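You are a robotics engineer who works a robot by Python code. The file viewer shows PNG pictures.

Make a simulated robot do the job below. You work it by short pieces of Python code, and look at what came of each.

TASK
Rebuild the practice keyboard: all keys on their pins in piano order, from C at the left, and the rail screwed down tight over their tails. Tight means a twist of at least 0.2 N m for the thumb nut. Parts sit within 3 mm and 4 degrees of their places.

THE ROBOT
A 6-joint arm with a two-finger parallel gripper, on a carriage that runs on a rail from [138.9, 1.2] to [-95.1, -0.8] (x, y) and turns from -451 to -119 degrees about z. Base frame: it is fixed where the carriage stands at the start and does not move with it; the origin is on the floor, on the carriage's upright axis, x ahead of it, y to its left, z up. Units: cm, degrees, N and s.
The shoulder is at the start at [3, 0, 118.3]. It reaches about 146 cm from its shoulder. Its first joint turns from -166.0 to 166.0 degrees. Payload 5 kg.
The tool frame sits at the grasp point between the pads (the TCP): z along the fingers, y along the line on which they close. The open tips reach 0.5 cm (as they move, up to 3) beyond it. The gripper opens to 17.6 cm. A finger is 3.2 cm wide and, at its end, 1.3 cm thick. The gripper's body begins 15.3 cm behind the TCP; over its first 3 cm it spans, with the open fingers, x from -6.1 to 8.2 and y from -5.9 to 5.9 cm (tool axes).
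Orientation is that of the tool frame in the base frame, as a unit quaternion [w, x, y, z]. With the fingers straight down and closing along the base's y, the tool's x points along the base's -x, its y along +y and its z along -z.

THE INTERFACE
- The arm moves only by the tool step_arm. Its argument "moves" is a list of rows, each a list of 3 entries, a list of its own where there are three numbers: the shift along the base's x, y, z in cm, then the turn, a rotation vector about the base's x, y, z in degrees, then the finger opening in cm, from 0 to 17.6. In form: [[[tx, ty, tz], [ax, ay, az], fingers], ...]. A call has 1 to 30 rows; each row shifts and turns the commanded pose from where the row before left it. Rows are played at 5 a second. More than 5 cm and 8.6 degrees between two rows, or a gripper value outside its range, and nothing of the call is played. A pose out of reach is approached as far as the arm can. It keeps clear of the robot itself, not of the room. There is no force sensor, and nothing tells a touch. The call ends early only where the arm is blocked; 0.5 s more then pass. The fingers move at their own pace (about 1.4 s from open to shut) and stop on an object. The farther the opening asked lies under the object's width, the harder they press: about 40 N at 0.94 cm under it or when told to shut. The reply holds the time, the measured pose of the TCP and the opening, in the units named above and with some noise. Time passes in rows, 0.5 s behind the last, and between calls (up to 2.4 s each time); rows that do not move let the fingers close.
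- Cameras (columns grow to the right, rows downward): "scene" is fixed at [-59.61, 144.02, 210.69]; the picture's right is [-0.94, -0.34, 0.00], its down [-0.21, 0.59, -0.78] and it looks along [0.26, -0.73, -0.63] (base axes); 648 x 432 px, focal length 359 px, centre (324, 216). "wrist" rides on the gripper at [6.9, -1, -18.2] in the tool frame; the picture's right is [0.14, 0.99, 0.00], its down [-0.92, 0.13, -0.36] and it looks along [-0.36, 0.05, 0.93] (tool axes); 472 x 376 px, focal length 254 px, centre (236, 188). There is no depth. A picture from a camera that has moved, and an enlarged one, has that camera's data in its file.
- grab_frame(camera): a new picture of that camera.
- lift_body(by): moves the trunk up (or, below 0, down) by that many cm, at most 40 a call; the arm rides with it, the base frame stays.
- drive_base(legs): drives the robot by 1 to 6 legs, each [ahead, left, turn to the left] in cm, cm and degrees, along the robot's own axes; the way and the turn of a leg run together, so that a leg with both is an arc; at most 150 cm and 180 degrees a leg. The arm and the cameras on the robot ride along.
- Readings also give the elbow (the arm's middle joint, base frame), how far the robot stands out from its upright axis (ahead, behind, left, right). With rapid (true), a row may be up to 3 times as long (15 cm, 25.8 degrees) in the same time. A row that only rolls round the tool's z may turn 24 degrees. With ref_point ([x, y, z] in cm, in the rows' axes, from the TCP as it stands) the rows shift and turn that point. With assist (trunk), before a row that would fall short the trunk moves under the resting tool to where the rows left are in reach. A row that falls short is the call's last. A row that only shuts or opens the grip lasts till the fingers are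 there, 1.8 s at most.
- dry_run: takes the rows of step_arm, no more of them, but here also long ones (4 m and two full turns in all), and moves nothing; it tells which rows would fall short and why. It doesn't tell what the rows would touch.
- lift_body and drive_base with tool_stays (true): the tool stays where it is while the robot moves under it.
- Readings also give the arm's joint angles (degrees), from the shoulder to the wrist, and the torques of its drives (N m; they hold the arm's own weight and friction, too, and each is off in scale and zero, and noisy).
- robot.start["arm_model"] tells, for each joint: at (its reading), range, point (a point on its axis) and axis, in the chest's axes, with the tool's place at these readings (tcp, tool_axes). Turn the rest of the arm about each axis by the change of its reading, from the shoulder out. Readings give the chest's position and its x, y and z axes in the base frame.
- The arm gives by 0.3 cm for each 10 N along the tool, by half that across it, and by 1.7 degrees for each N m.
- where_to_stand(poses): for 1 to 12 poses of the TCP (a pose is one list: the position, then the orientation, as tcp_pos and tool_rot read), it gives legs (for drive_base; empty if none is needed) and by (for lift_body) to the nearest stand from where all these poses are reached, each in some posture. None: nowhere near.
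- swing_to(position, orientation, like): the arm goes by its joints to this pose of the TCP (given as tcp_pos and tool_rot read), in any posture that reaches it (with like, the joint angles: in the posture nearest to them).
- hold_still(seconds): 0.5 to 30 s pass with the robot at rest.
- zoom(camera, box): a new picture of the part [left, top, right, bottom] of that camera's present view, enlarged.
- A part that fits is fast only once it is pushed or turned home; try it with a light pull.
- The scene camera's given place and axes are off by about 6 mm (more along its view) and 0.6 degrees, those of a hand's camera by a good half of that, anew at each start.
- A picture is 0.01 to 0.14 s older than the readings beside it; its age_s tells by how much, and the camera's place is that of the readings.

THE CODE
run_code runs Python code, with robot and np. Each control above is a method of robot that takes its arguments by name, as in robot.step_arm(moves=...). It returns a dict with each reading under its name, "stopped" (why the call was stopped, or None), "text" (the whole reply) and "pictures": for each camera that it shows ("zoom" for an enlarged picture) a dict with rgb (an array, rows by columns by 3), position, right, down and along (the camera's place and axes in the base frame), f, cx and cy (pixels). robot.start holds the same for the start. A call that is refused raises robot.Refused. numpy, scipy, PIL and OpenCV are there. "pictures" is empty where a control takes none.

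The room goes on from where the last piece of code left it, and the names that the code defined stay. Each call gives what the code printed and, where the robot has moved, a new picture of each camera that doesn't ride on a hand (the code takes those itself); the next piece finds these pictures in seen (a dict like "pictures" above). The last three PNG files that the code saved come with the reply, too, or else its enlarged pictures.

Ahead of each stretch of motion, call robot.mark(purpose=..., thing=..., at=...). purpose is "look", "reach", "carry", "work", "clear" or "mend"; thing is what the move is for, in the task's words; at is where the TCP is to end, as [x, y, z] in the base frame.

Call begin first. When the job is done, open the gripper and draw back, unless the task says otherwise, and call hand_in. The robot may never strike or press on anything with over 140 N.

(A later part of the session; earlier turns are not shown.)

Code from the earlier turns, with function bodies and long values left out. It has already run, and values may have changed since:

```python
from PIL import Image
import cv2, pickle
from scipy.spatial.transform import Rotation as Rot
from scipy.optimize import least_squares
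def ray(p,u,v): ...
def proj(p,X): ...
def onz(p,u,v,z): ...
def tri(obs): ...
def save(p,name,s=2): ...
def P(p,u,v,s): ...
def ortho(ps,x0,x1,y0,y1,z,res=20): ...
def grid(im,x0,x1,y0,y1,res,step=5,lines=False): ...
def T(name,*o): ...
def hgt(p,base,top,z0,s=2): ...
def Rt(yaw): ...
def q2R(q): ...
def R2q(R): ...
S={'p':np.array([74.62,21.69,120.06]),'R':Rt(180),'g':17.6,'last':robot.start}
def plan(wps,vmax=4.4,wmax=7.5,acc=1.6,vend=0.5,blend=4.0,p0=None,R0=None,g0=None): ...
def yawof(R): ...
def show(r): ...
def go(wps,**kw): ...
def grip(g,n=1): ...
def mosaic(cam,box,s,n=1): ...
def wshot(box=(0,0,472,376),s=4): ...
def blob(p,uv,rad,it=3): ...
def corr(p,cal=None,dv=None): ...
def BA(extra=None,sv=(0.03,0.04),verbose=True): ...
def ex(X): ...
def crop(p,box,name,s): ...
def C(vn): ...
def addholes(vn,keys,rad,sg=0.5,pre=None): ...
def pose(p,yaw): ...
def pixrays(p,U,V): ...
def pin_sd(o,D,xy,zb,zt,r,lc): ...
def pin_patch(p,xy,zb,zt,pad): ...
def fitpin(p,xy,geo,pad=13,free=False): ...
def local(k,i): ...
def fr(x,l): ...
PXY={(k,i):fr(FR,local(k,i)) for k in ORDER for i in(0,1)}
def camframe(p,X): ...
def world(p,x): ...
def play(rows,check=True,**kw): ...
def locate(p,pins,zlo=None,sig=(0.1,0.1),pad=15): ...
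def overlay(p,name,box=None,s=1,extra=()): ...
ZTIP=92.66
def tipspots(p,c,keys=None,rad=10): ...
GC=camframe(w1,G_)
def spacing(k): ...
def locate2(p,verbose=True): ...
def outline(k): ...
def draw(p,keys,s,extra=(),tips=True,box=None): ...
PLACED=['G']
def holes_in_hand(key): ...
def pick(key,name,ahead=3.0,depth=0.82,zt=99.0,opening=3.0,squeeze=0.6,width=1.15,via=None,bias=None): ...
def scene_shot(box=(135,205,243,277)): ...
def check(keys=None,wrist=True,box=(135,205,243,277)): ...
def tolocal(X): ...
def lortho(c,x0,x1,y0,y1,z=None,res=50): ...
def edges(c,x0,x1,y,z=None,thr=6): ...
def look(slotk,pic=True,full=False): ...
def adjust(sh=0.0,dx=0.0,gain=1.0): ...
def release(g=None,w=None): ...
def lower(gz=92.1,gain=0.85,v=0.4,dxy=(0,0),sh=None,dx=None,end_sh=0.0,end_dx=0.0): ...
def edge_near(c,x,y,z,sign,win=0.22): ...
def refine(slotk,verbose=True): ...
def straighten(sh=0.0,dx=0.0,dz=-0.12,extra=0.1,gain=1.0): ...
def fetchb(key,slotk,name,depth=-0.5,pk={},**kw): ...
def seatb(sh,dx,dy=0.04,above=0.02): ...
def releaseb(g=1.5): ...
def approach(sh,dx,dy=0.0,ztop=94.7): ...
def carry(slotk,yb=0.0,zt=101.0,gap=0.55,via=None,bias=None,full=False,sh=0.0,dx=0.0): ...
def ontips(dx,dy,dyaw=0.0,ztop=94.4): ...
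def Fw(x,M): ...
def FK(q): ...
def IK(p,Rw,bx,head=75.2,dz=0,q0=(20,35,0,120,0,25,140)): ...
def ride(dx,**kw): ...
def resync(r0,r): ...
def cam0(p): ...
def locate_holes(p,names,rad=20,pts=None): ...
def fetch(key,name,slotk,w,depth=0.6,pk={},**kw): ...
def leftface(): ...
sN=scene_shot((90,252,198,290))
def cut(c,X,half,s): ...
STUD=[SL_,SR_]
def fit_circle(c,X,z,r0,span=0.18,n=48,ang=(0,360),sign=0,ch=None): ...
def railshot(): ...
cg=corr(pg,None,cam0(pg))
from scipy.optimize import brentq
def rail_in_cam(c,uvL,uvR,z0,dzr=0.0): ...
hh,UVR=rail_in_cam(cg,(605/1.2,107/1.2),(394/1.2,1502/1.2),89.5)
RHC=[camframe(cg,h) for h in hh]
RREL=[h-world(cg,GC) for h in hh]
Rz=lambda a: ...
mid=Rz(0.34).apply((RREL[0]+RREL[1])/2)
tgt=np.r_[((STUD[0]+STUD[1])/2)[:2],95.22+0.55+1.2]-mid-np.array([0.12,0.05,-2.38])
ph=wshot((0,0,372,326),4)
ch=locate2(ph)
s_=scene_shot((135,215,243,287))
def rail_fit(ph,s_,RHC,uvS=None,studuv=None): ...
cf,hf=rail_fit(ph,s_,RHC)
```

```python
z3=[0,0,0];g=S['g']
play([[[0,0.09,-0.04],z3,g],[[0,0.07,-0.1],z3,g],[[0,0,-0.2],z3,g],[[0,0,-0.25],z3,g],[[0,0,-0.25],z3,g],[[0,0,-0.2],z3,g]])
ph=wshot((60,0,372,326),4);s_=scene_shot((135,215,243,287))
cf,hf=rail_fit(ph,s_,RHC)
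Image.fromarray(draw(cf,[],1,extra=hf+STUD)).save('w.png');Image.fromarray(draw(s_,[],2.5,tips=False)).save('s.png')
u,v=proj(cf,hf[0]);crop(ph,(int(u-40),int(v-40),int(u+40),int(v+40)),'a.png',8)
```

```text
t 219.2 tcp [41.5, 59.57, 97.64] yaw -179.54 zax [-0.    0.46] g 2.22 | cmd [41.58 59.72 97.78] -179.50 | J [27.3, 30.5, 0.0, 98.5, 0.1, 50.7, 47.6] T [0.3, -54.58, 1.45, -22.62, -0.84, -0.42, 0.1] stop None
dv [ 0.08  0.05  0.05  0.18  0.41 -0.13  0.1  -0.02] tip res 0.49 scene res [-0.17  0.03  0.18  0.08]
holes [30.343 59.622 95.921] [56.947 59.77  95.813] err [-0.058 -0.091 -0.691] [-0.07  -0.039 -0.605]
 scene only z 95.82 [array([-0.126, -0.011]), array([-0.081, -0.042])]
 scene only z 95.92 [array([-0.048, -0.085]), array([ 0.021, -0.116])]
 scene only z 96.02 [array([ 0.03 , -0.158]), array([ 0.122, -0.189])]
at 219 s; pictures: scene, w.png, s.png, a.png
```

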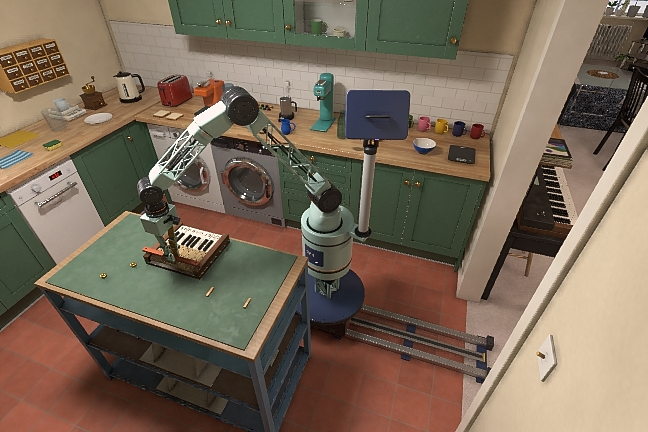

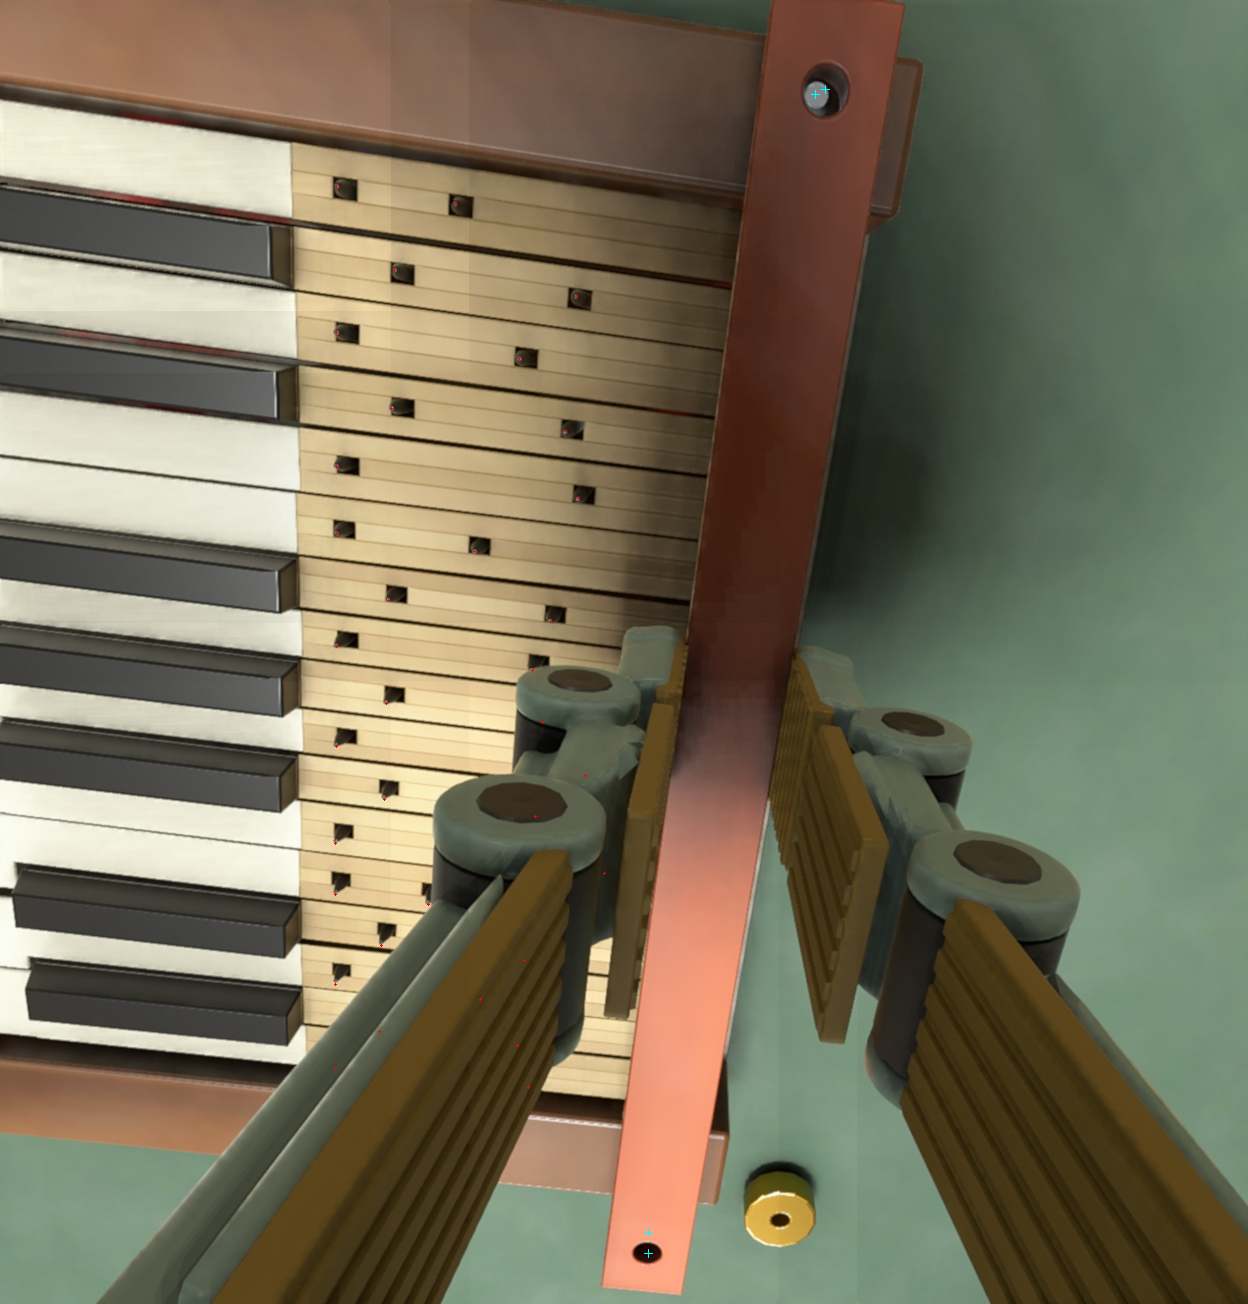

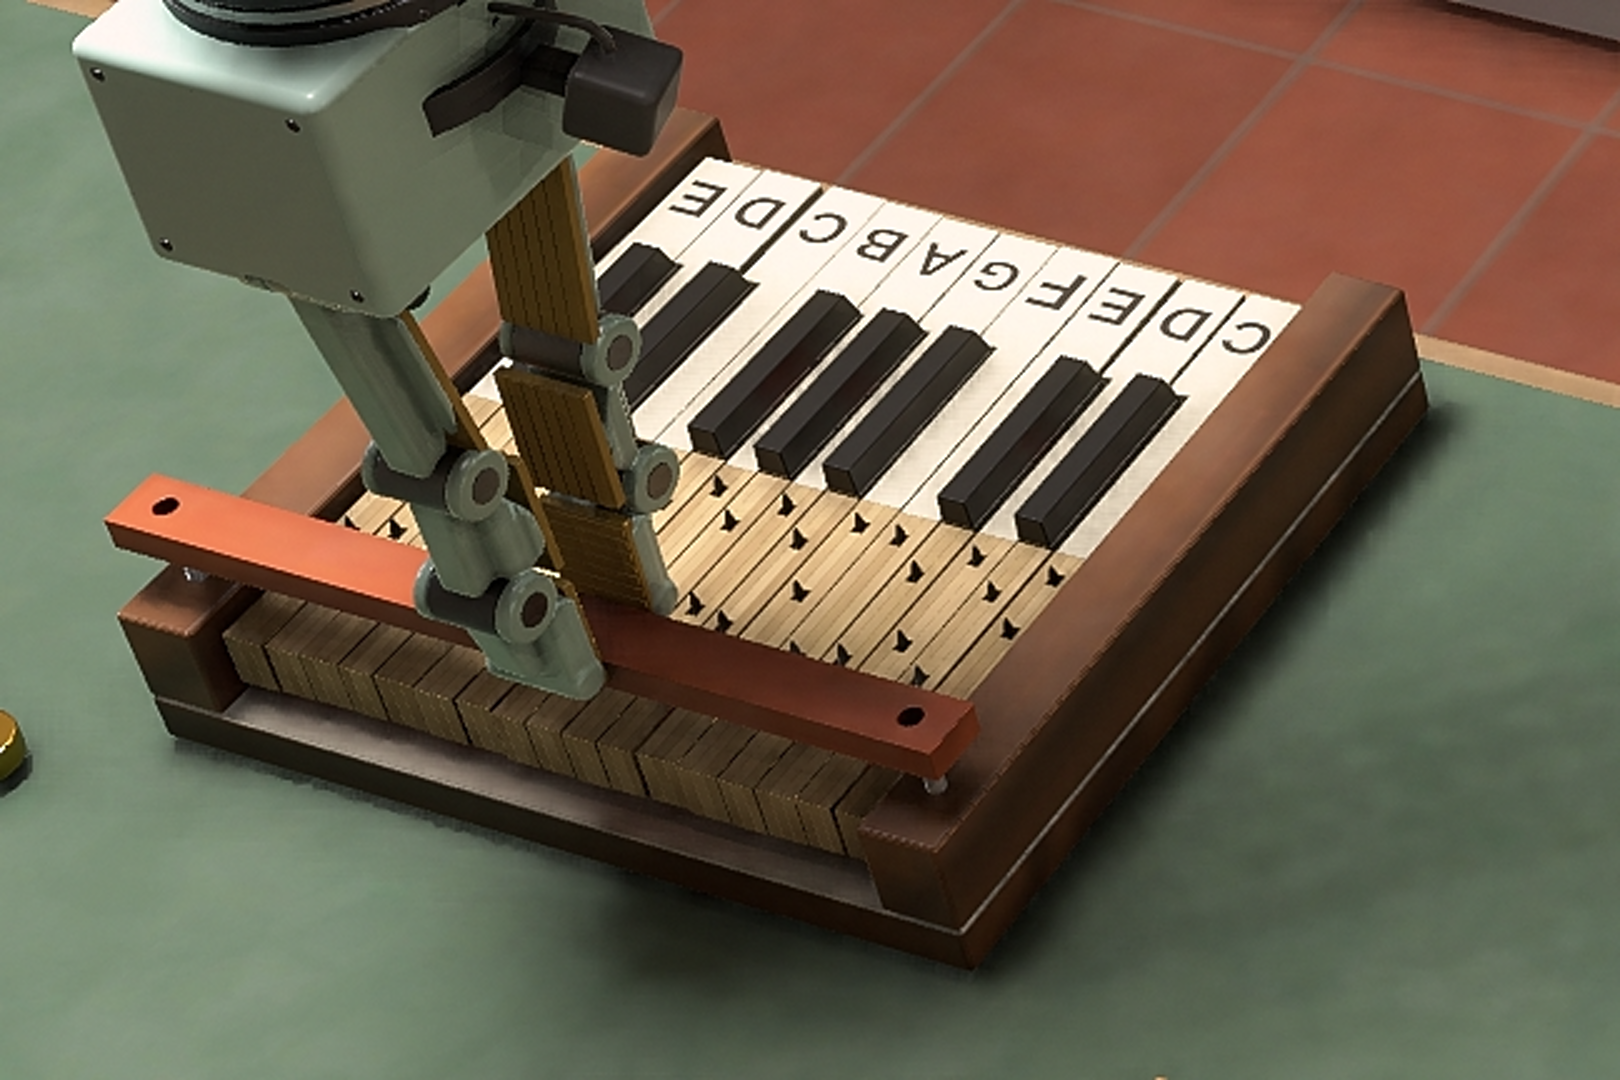

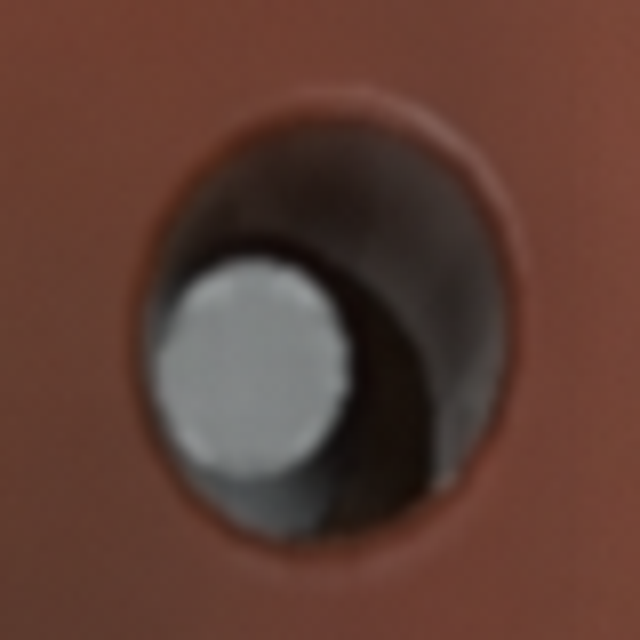

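```python
play([[[-0.03,-0.05,-0.2],z3,g],[[0,0,-0.4],z3,g],[[0,0,-0.45],z3,g],[[0,0,-0.4],z3,g],[[0,0,-0.25],z3,g],[[0,0,-0.15],z3,g]])
ph=wshot((60,0,372,326),4);s_=scene_shot((135,215,243,287))
Image.fromarray(draw(s_,[],2.5,tips=False)).save('s.png');save(ph,'w.png',1)
try: cf,hf=rail_fit(ph,s_,RHC)
except Exception as e: print(e)
cf2=locate2(ph);print([world(cf2,h).round(2) for h in RHC])
```

```text
t 220.8 tcp [41.5, 59.63, 96.0] yaw -179.43 zax [-0.    0.46] g 2.22 | cmd [41.55 59.67 95.93] -179.50 | J [27.3, 31.4, 0.0, 99.4, 0.2, 48.9, 47.5] T [1.71, -56.43, 0.29, -22.66, -0.34, -0.4, -0.4] stop None
dv [ 0.09  0.   -0.12 -0.22  0.42 -0.05  0.23 -0.01] tip res 0.33 scene res [-0.16 -0.03  3.86 -0.19]
holes [30.295 59.641 93.965] [56.938 59.836 93.966] err [-0.01  -0.111  1.265] [-0.061 -0.105  1.242]
 scene only z 93.86 [array([-0.074, -0.037]), array([-0.426, -0.149])]
 scene only z 93.96 [array([ 0.003, -0.109]), array([-0.326, -0.221])]
 scene only z 94.06 [array([ 0.08 , -0.181]), array([-0.226, -0.293])]
locate: 15/20 tips within 1.2 px, dv [ 0.09   0.004 -0.069 -0.014  0.507 -0.082]
[array([30.35, 59.63, 94.25]), array([56.95, 59.83, 93.99])]
at 221 s; pictures: scene, s.png, w.png
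```

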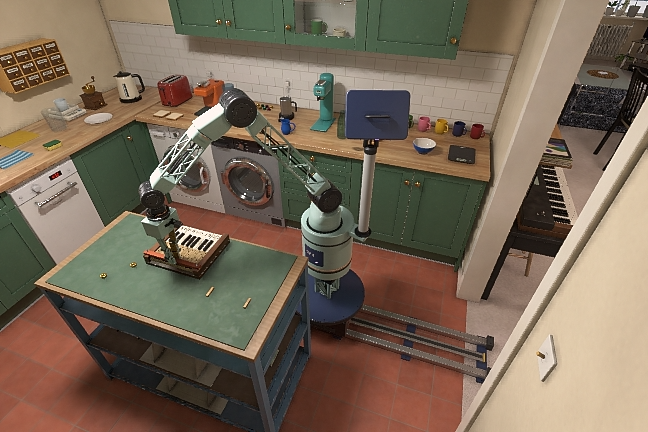

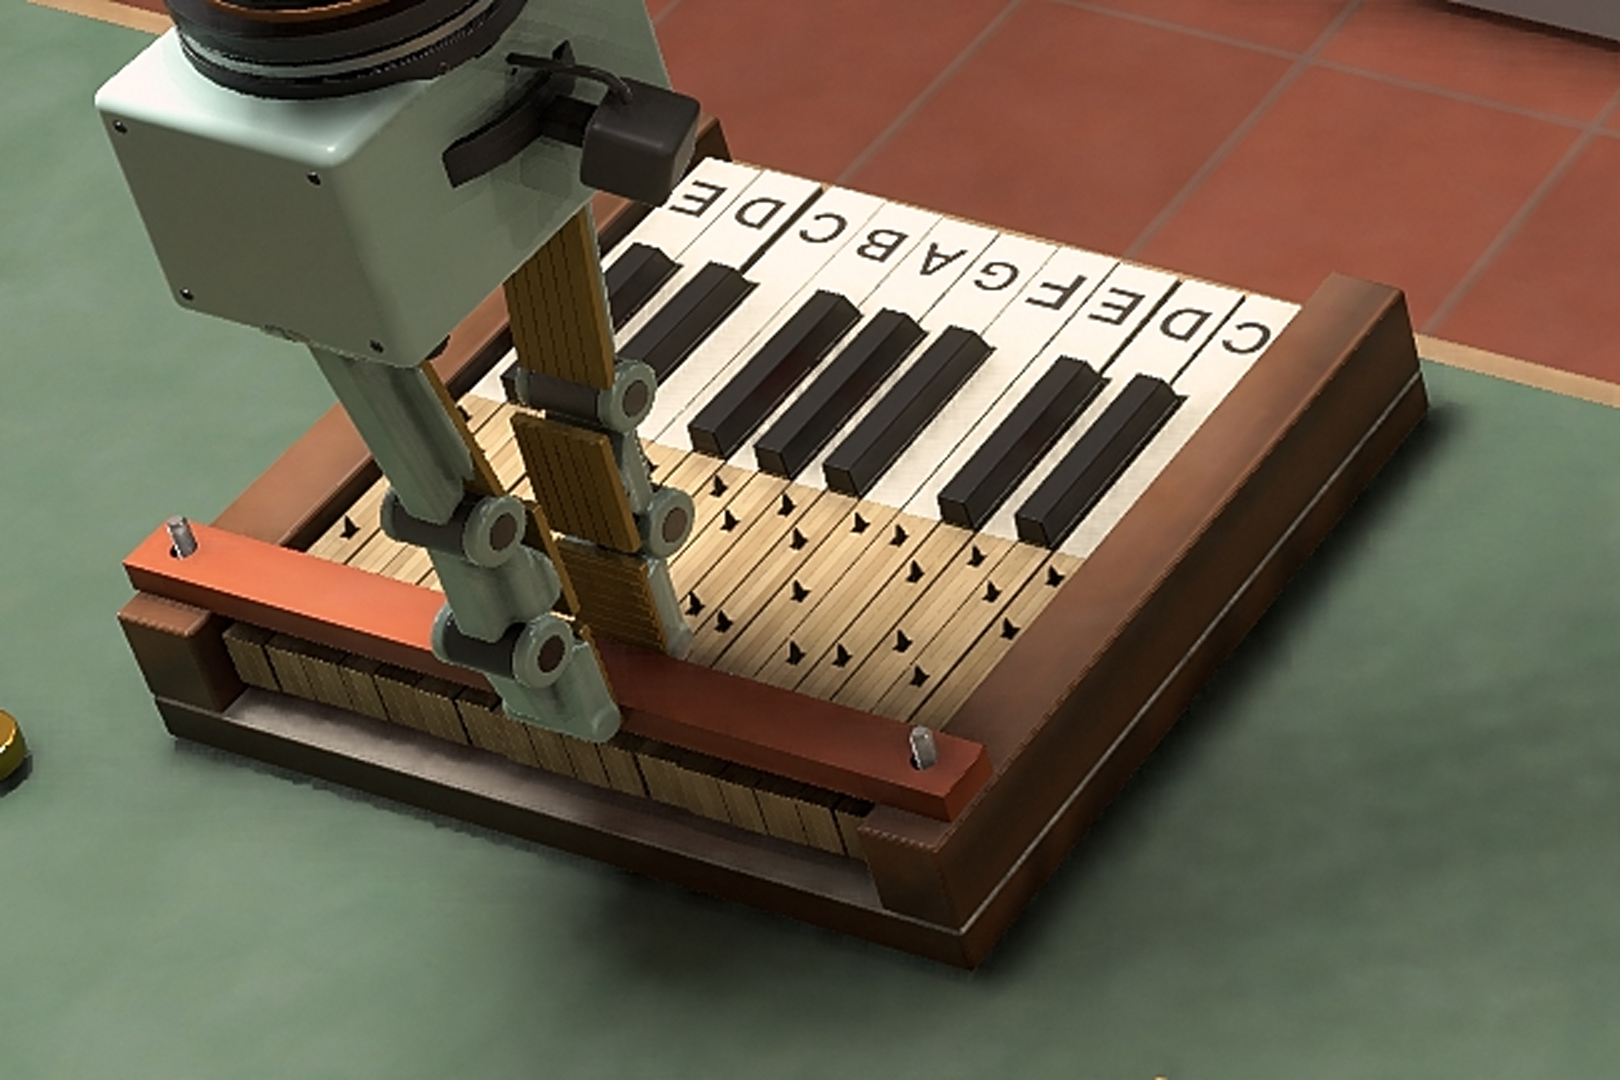

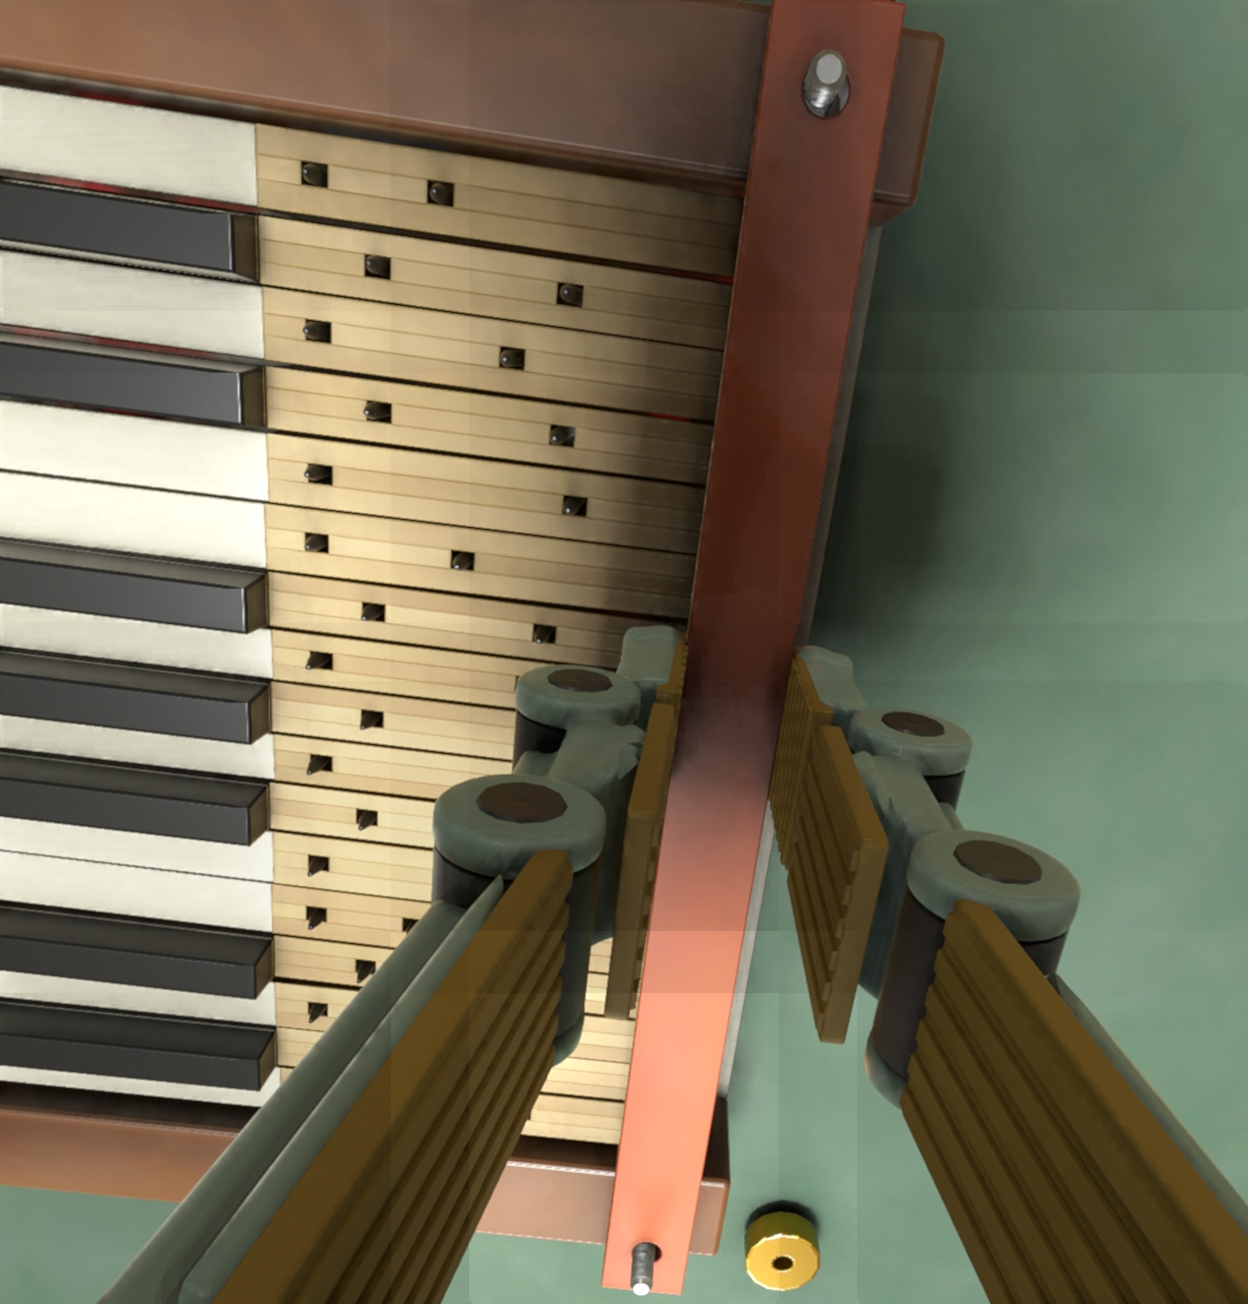

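```python
robot.mark(purpose='clear',thing='rail',at=[41.5,59.6,100.5])
play([[[0,-0.05,-0.04],z3,1.9],[z3,z3,2.6],[z3,z3,3.1]])
N1=np.array([62.85,64.71,88.5]);tg=N1-[0,0,0.68]-np.array([0.17,0.03,-2.38])
robot.mark(purpose='reach',thing='thumb nut',at=[float(x) for x in tg.round(1)])
go([([*S['p'][:2],101.0],None,3.4),([*(tg[:2]+[-0.3,0]),101.0],250,4.3),(tg+[0,0,2.6],255,4.3,2.0)],blend=4)
pn=wshot((0,0,472,376),4);cn=corr(pn,None,cam0(pn));Image.fromarray(draw(cn,[],0.85,extra=[N1,world(cn,GC)]+STUD)).save('w.png')
s_=scene_shot((95,225,243,297));save(s_,'s.png',1.8)
print(world(cn,GC))
```

```text
t 222.0 tcp [41.4, 59.61, 95.78] yaw -179.43 zax [0.11 0.34] g 3.07 | cmd [41.55 59.62 95.89] -179.50 | J [27.3, 31.3, 0.0, 99.6, 0.2, 48.7, 47.5] T [1.65, -56.06, 1.31, -21.35, -0.63, -0.41, -0.11] stop None
t 225.7 tcp [62.64, 64.7, 92.68] yaw -105.28 zax [-0.3  0.2] g 4.18 | cmd [62.68 64.68 92.8 ] -105.00 | J [34.9, 47.8, 0.0, 69.4, 0.4, 62.8, -34.5] T [2.17, -74.77, 0.97, -23.15, -0.58, -0.45, -0.06] stop None
[62.78339985 64.70305863 90.41761252]
at 226 s; pictures: scene, w.png, s.png
```

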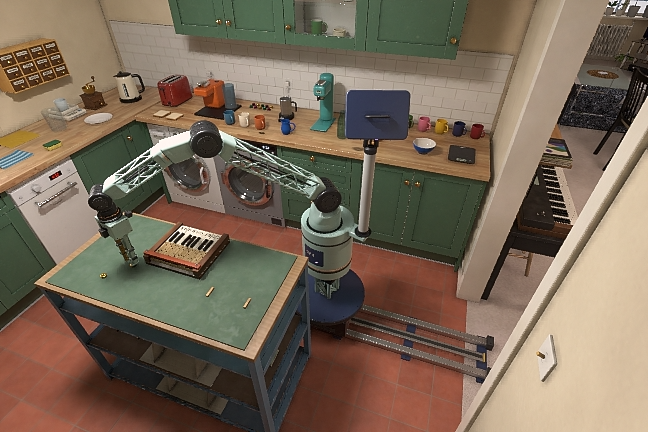

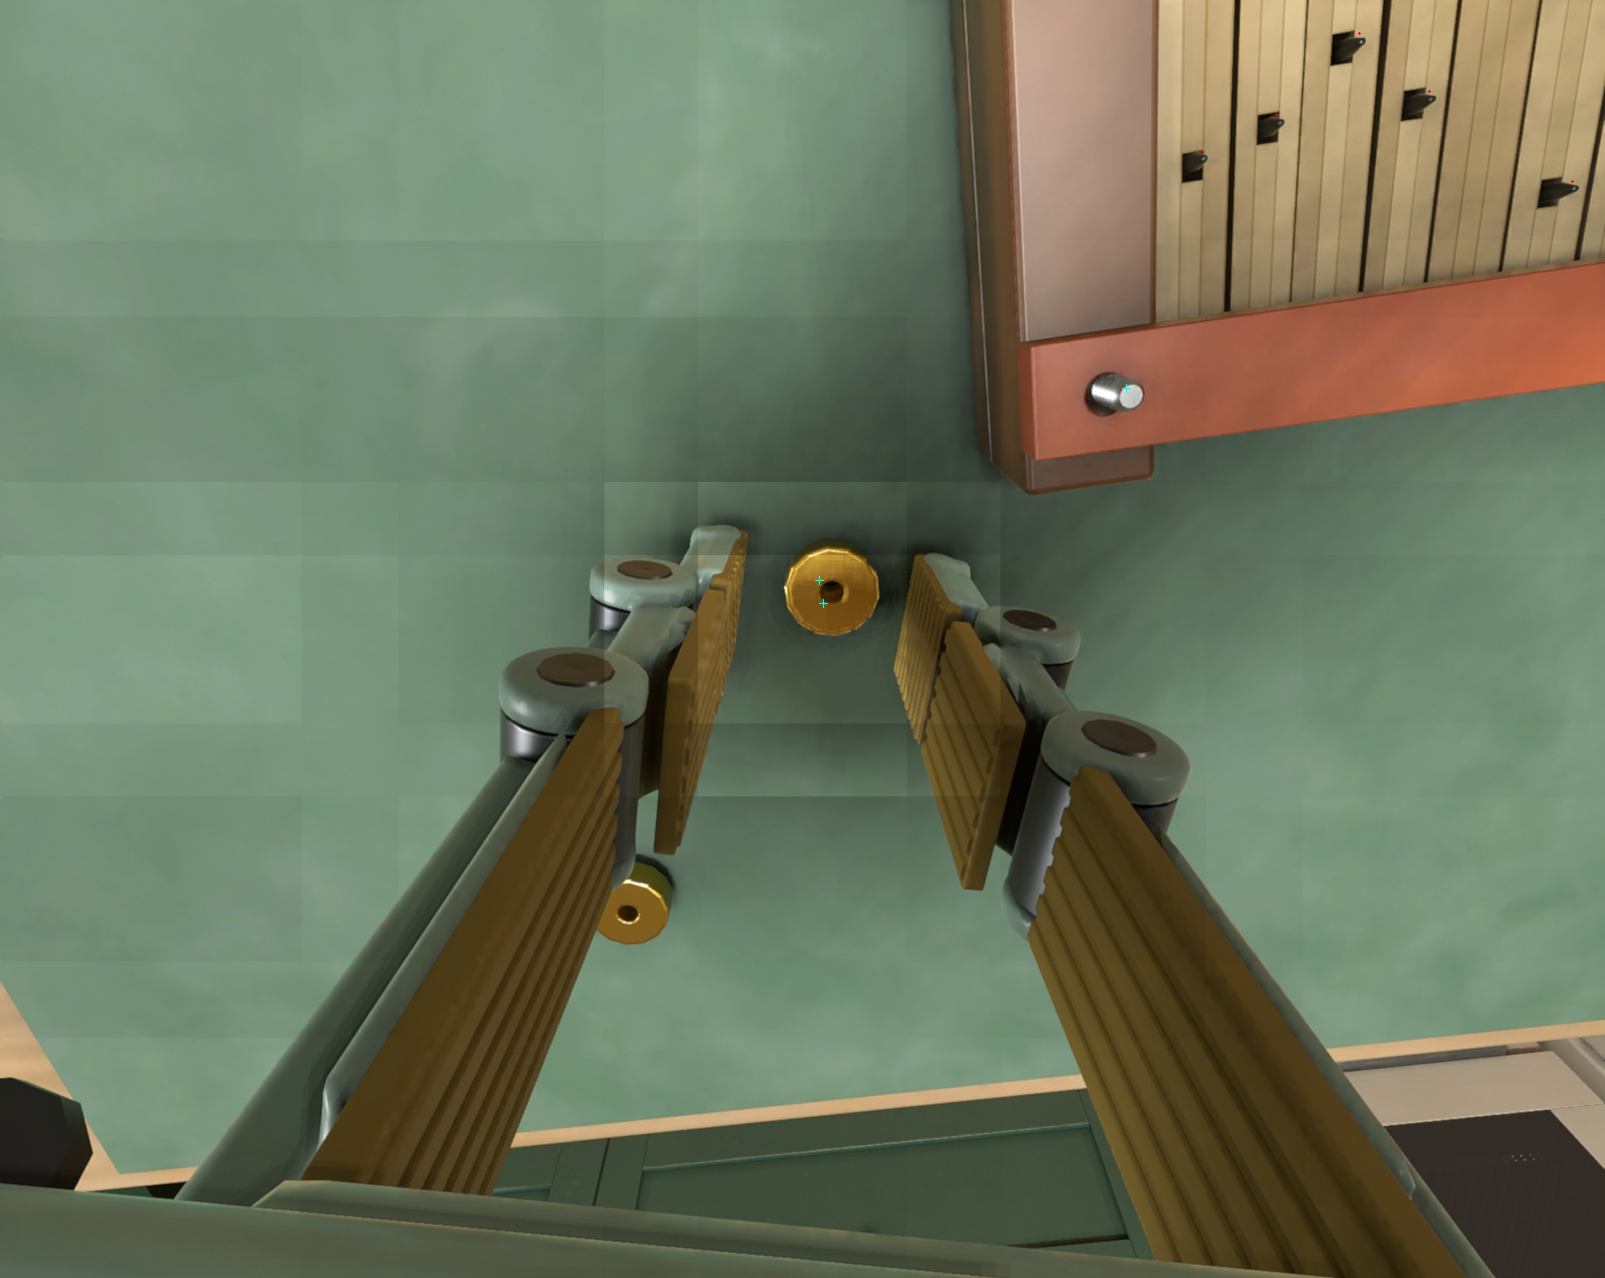

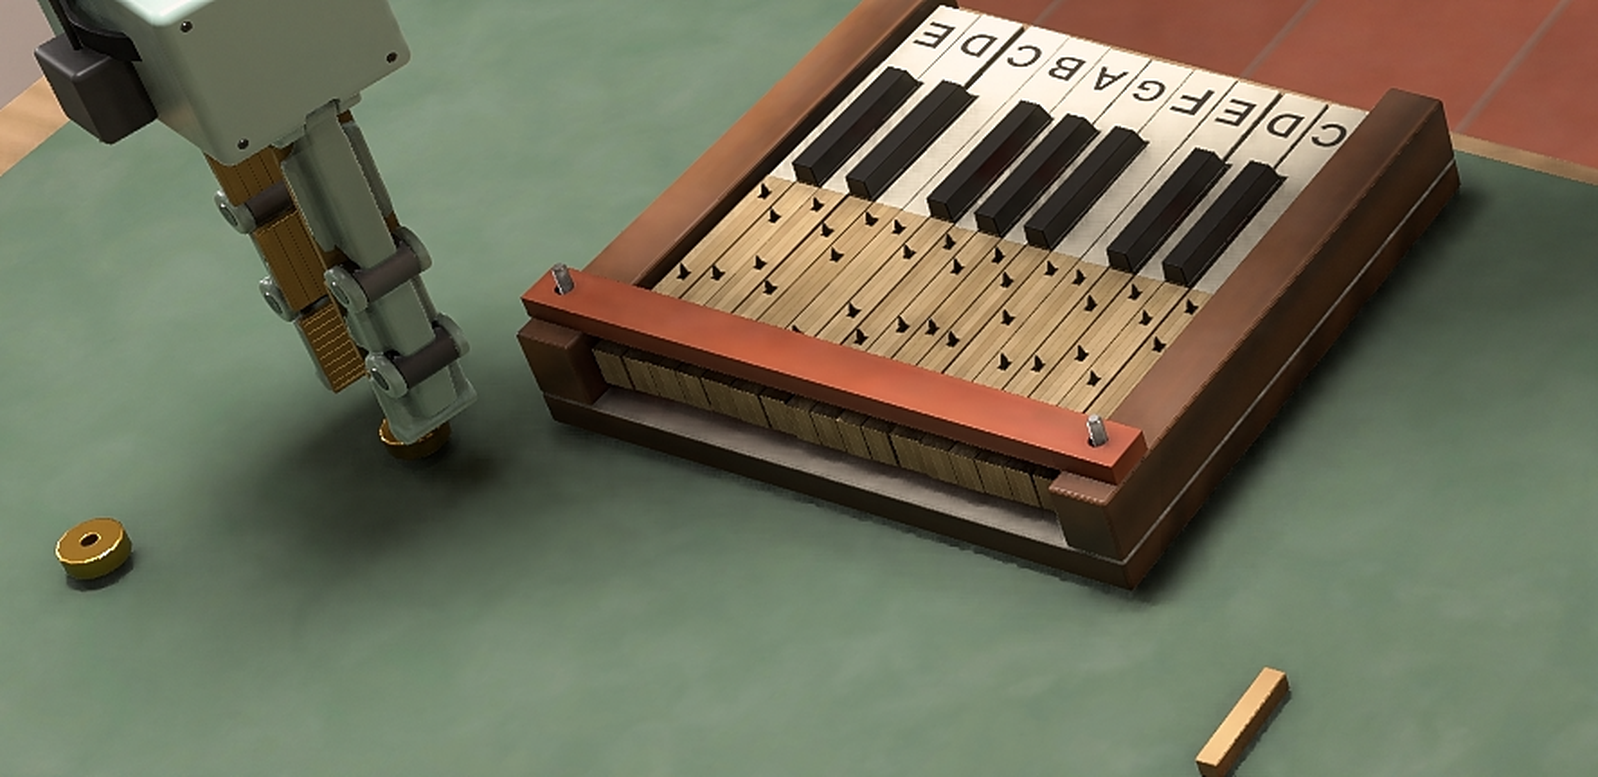

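```python
def studtop(p,uv,rad=26):
    """centre of the bright flat top of a stud near uv"""
    g=p['rgb'].astype(np.float32).min(2);u0,v0=int(uv[0])-rad,int(uv[1])-rad
    w=cv2.GaussianBlur(g[v0:v0+2*rad+1,u0:u0+2*rad+1],(0,0),0.8);return w,u0,v0
def locate3(p,extra=(),rads=(16,5),prior=[.15,.15,.15,.15,.15,.25],verbose=True,tips=True):
    x0=cam0(p);x=x0.copy();piv=world(corr(p),GC)
    def cam(x):
        c=corr(p);Rm=Rot.from_rotvec(np.radians(x[3:])).as_matrix()
        c['position']=piv+Rm@(c['position']-piv)+x[:3]
        for n in('right','down','along'): c[n]=Rm@c[n]
        return c
    EX=np.array([e[0] for e in extra]).reshape(-1,3);EU=np.array([e[1] for e in extra]).reshape(-1,2)
    fe=lambda x:np.r_[((proj(cam(x),EX)-EU)/0.4).ravel(),(x-x0)/prior]
    if len(extra): x=least_squares(fe,x).x
    e_=np.array([])
    if tips:
      for rad in rads:
        sp=tipspots(p,cam(x),rad=rad);ks=list(sp)
        if not ks: break
        X=np.array([[*PXY[k],ZTIP] for k in ks]);uv=np.array([sp[k][:2] for k in ks])
        if rad>6:
            d=uv-proj(cam(x),X);cnt=[(np.linalg.norm(d-a,axis=1)<3).sum() for a in d];m=np.linalg.norm(d-d[np.argmax(cnt)],axis=1)<4
            X,uv=X[m],uv[m]
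        x=least_squares(lambda x:np.r_[((proj(cam(x),X)-uv)/0.9).ravel(),fe(x)],x,loss='soft_l1',f_scale=1.5).x
        e_=np.linalg.norm(proj(cam(x),X)-uv,axis=1)
    if verbose: print('locate3: tips',e_.round(1),'extra',(proj(cam(x),EX)-EU).round(1).tolist(),'dv',(x-x0).round(3))
    return cam(x)
st=fit_circle(cn,onz(cn,1131/.85,396/.85,95.21),95.21,0.22,span=0.05,sign=-1);print(st)
cn2=locate3(pn,[(STUD[1],proj(cn,st[0]))],rads=(8,5))
z=88.5
o=fit_circle(cn2,onz(cn2,831.5/.85,591/.85,z),z,1.27,span=0.12,sign=0,ch=(1,0,-1));hn=fit_circle(cn2,onz(cn2,831.5/.85,592/.85,z),z,0.31,span=0.08,sign=1,ch=(1,0,0));print(o,hn)
N1=T('nut1',(cn2,*proj(cn2,hn[0])),(sN,215+43.6,40+32.9))
T('nut1 with rail view',(cn2,*proj(cn2,hn[0])),(cf2,782,1263))
N2=T('nut2',(cn2,627.5/.85,913.5/.85),(sN,35+44.8,105+33.2))
print('GC',world(cn2,GC),S['p'])
crop(pn,(900,620,1060,770),'a.png',7)
```

```text
(array([56.79702891, 59.88109171, 95.21      ]), np.float64(0.20106751249516813), 0.0028671131194256128)
locate3: tips [0.2 0.9 0.2 0.3 0.6] extra [[-0.1, -0.1]] dv [ 0.093 -0.167  0.008  0.017  0.088 -0.171]
(array([62.63203363, 64.90333605, 88.5       ]), np.float64(1.2887936593048162), 0.012470043570189882) (array([62.63668117, 64.92313347, 88.5       ]), np.float64(0.32757229873512106), 0.005202118418437013)
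nut1 [62.64 64.85 88.74] [0.006, 0.006]
nut1 with rail view [62.63 64.84 88.6 ] [0.05, 0.05]
nut2 [70.39 74.67 88.69] [0.008, 0.008]
GC [62.87627742 64.53560458 90.42562258] [62.68 64.68 92.8 ]
at 226 s; pictures: a.png
```

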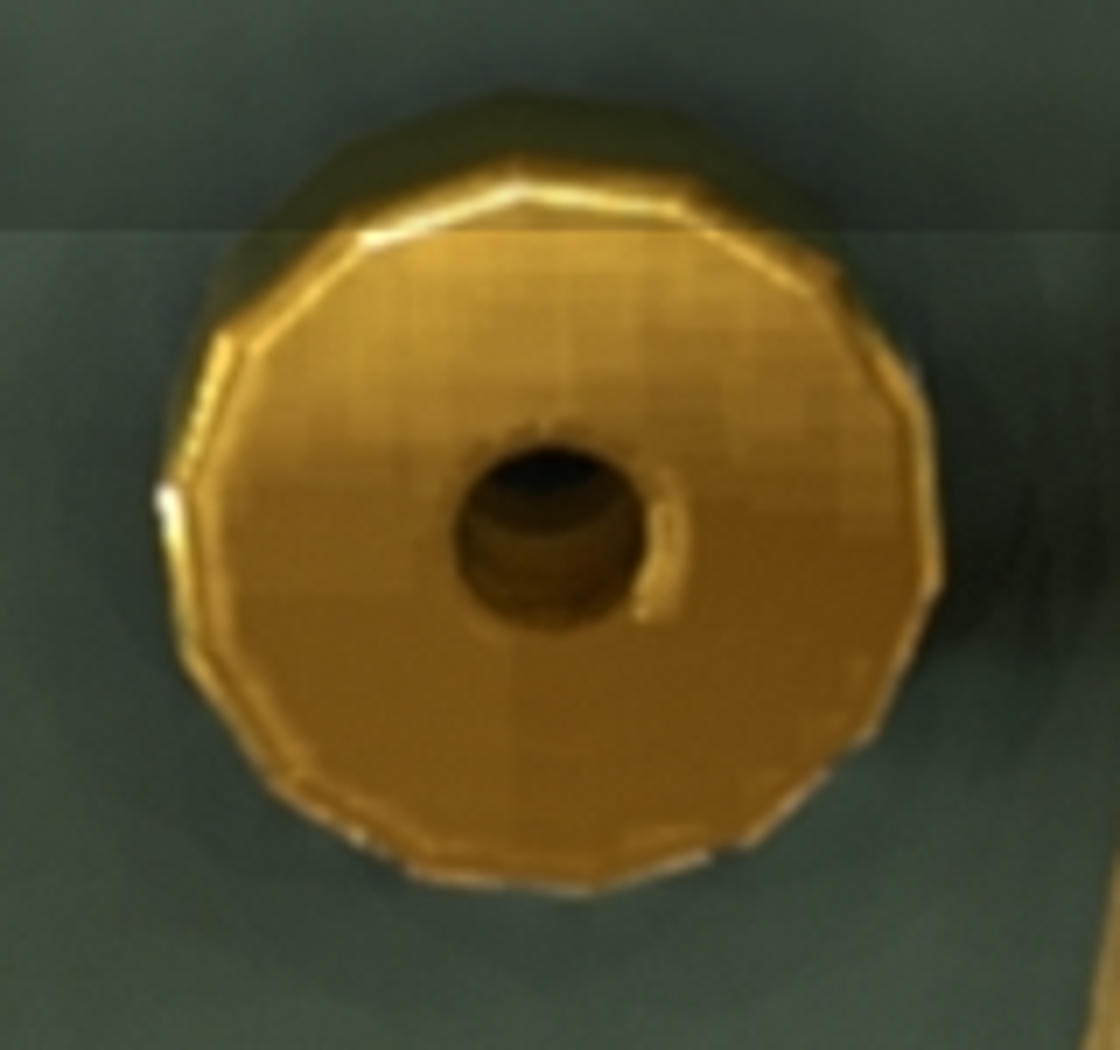

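```python
go([(S['p']+[-0.23,0.29,-1.0],None,4.0,1.2),(S['p']+[-0.23,0.29,-2.45],None,3.7,1.0)],blend=1);grip(1.9)
def nut_in_hand(guess=None,dz=0.74,pic='w.png'):
    p=wshot((176,120,306,230),6);c=corr(p,None,cam0(p));g=world(c,GC)
    z=g[2]+dz
    hn=fit_circle(c,g[:2],z,0.325,span=0.22,sign=1,ch=(1,0,0));hn=fit_circle(c,hn[0],z,0.325,span=0.07,sign=1,ch=(1,0,0))
    o=fit_circle(c,hn[0],z,1.28,span=0.1,sign=0,ch=(1,0,-1))
    R=q2R(p['q']);rel=R.T@(hn[0]-g)
    print('hole',hn[0].round(3),'r %.3f'%hn[1],'outer',o[0].round(3),'r %.3f'%o[1],'in tool axes',rel.round(3))
    if pic: Image.fromarray(draw(c,[],1.8,tips=False,extra=[hn[0],g+[0,0,dz]])).save(pic)
    return c,hn[0]
c,h=nut_in_hand();NC=camframe(c,h)
```

```text
t 226.7 tcp [62.36, 65.12, 90.24] yaw -105.37 zax [-0.3  0.2] g 3.71 | cmd [62.45 64.97 90.35] -105.00 | J [34.6, 48.9, 0.0, 70.4, 0.4, 60.8, -34.2] T [-0.17, -71.92, 0.75, -22.81, -0.51, -0.29, -0.35] stop None
t 227.4 tcp [62.25, 65.03, 90.18] yaw -105.28 zax [-0.3  0.2] g 2.58 | cmd [62.45 64.97 90.35] -105.00 | J [34.6, 48.8, 0.0, 70.6, 0.4, 60.7, -34.1] T [1.58, -73.03, 1.67, -23.78, -0.37, -0.28, -0.33] stop None
hole [62.398 65.066 88.649] r 0.332 outer [62.391 65.039 88.649] r 1.274 in tool axes [-0.     0.012 -0.74 ]
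at 227 s; pictures: scene, w.png
```

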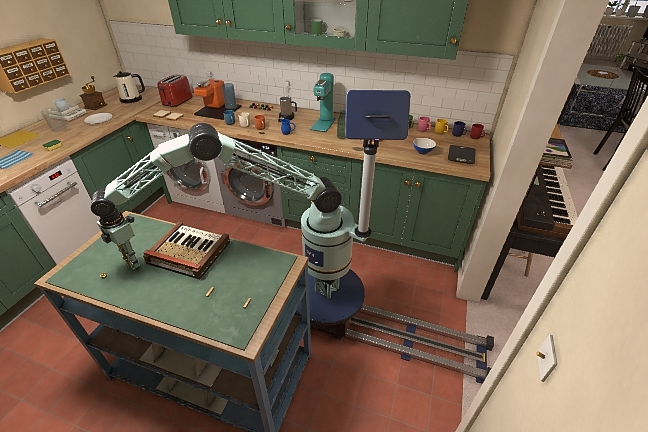

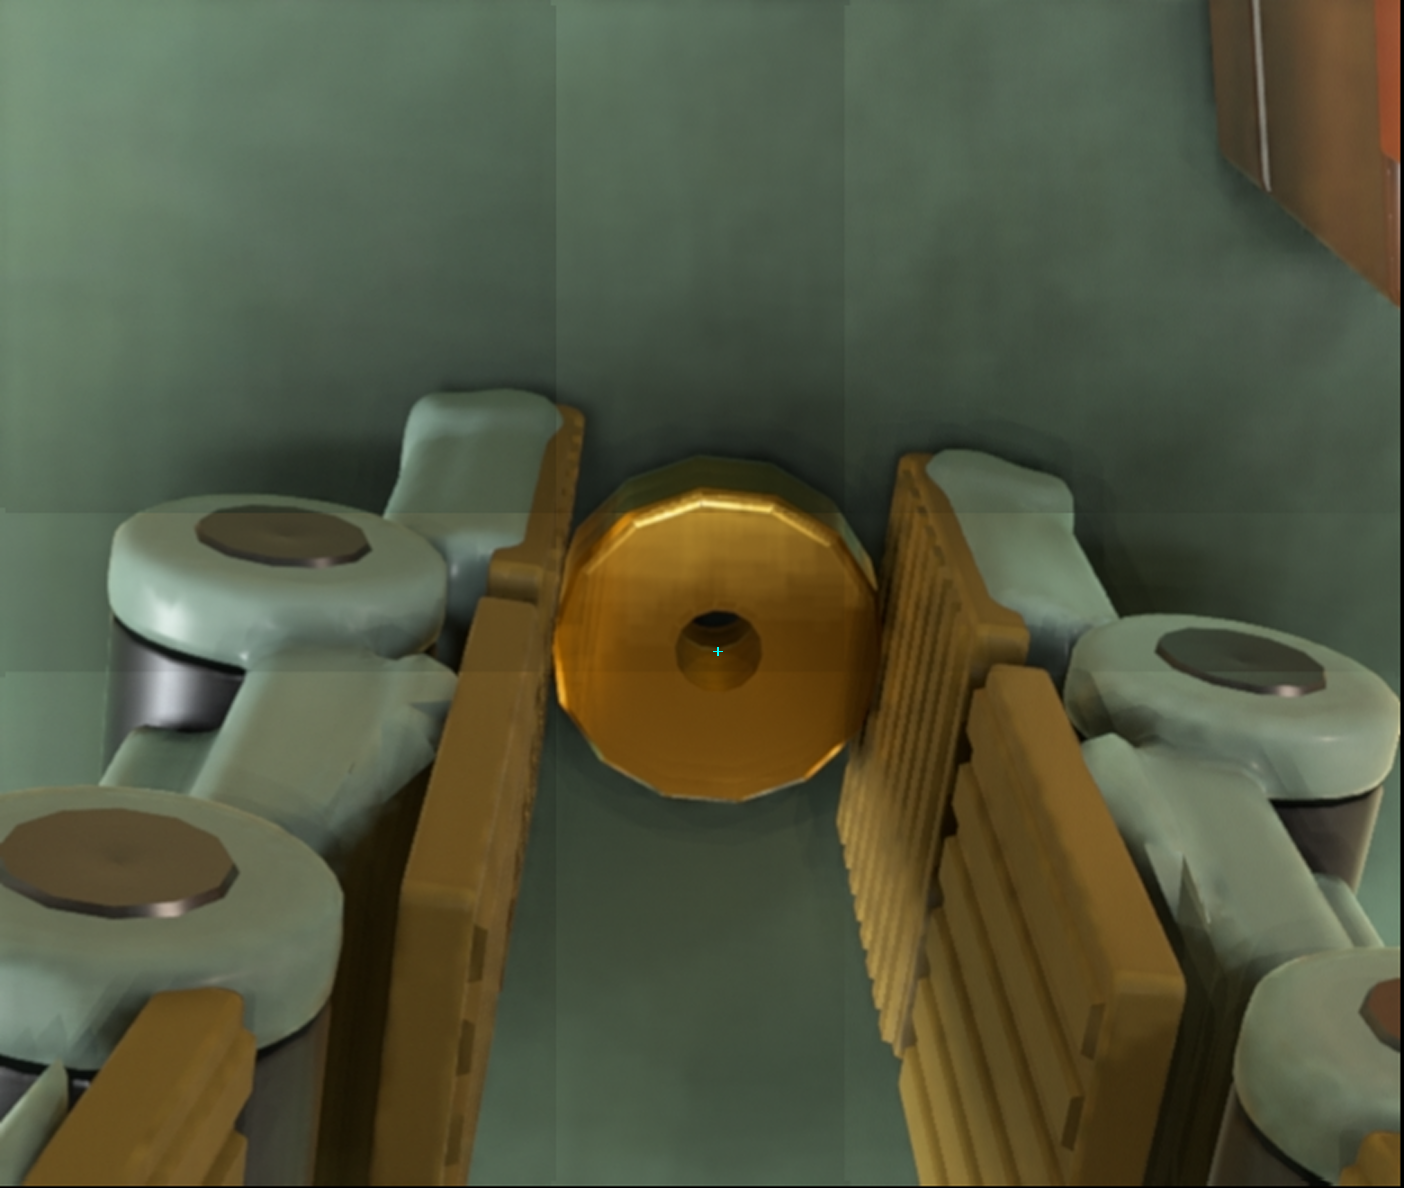

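```python
tg=np.r_[STUD[1][:2],95.21+0.45+1.5-0.74]-np.array([0.18,-0.05,-2.38])
robot.mark(purpose='carry',thing='thumb nut',at=[float(x) for x in (tg-[0,0,0.6]).round(1)])
go([([*S['p'][:2],94.5],260,None),([*S['p'][:2],101.8],290,None),([*tg[:2],102.0],324,None),(tg+[0,0,1.0],None,None,1.2),(tg,None,None,0.4)],blend=3,vend=0.3,vmax=3.5,wmax=8.0)
pn=wshot((0,0,472,376),4);cn=locate3(pn);Image.fromarray(draw(cn,[],0.85,extra=[world(cn,NC)]+STUD)).save('w.png')
s_=scene_shot((110,215,182,275));Image.fromarray(draw(s_,[],3.5,tips=False,extra=[world(cn,NC)]+STUD)).save('s.png')
print(world(cn,NC),STUD[1]-world(cn,NC))
```

```text
t 230.7 tcp [56.66, 59.83, 98.76] yaw -36.11 zax [-0.32 -0.26] g 2.58 | cmd [56.7  59.78 98.8 ] -36.00 | J [34.5, 38.8, 0.0, 80.6, 0.0, 61.0, -103.0] T [0.74, -65.23, 2.36, -23.76, -0.54, -0.26, -0.55] stop None
locate3: tips [0.5 0.8 3.8 2.  2.3 0.5 1.5 3.  0.9 0.9 3.9 4.1 4.1 0.6 3.7] extra [] dv [-0.04  -0.169 -0.085  0.024  0.292  0.015]
[56.76916386 59.61528512 97.11206645] [ 0.10827865  0.11552804 -1.9041415 ]
at 231 s; pictures: scene, w.png, s.png
```

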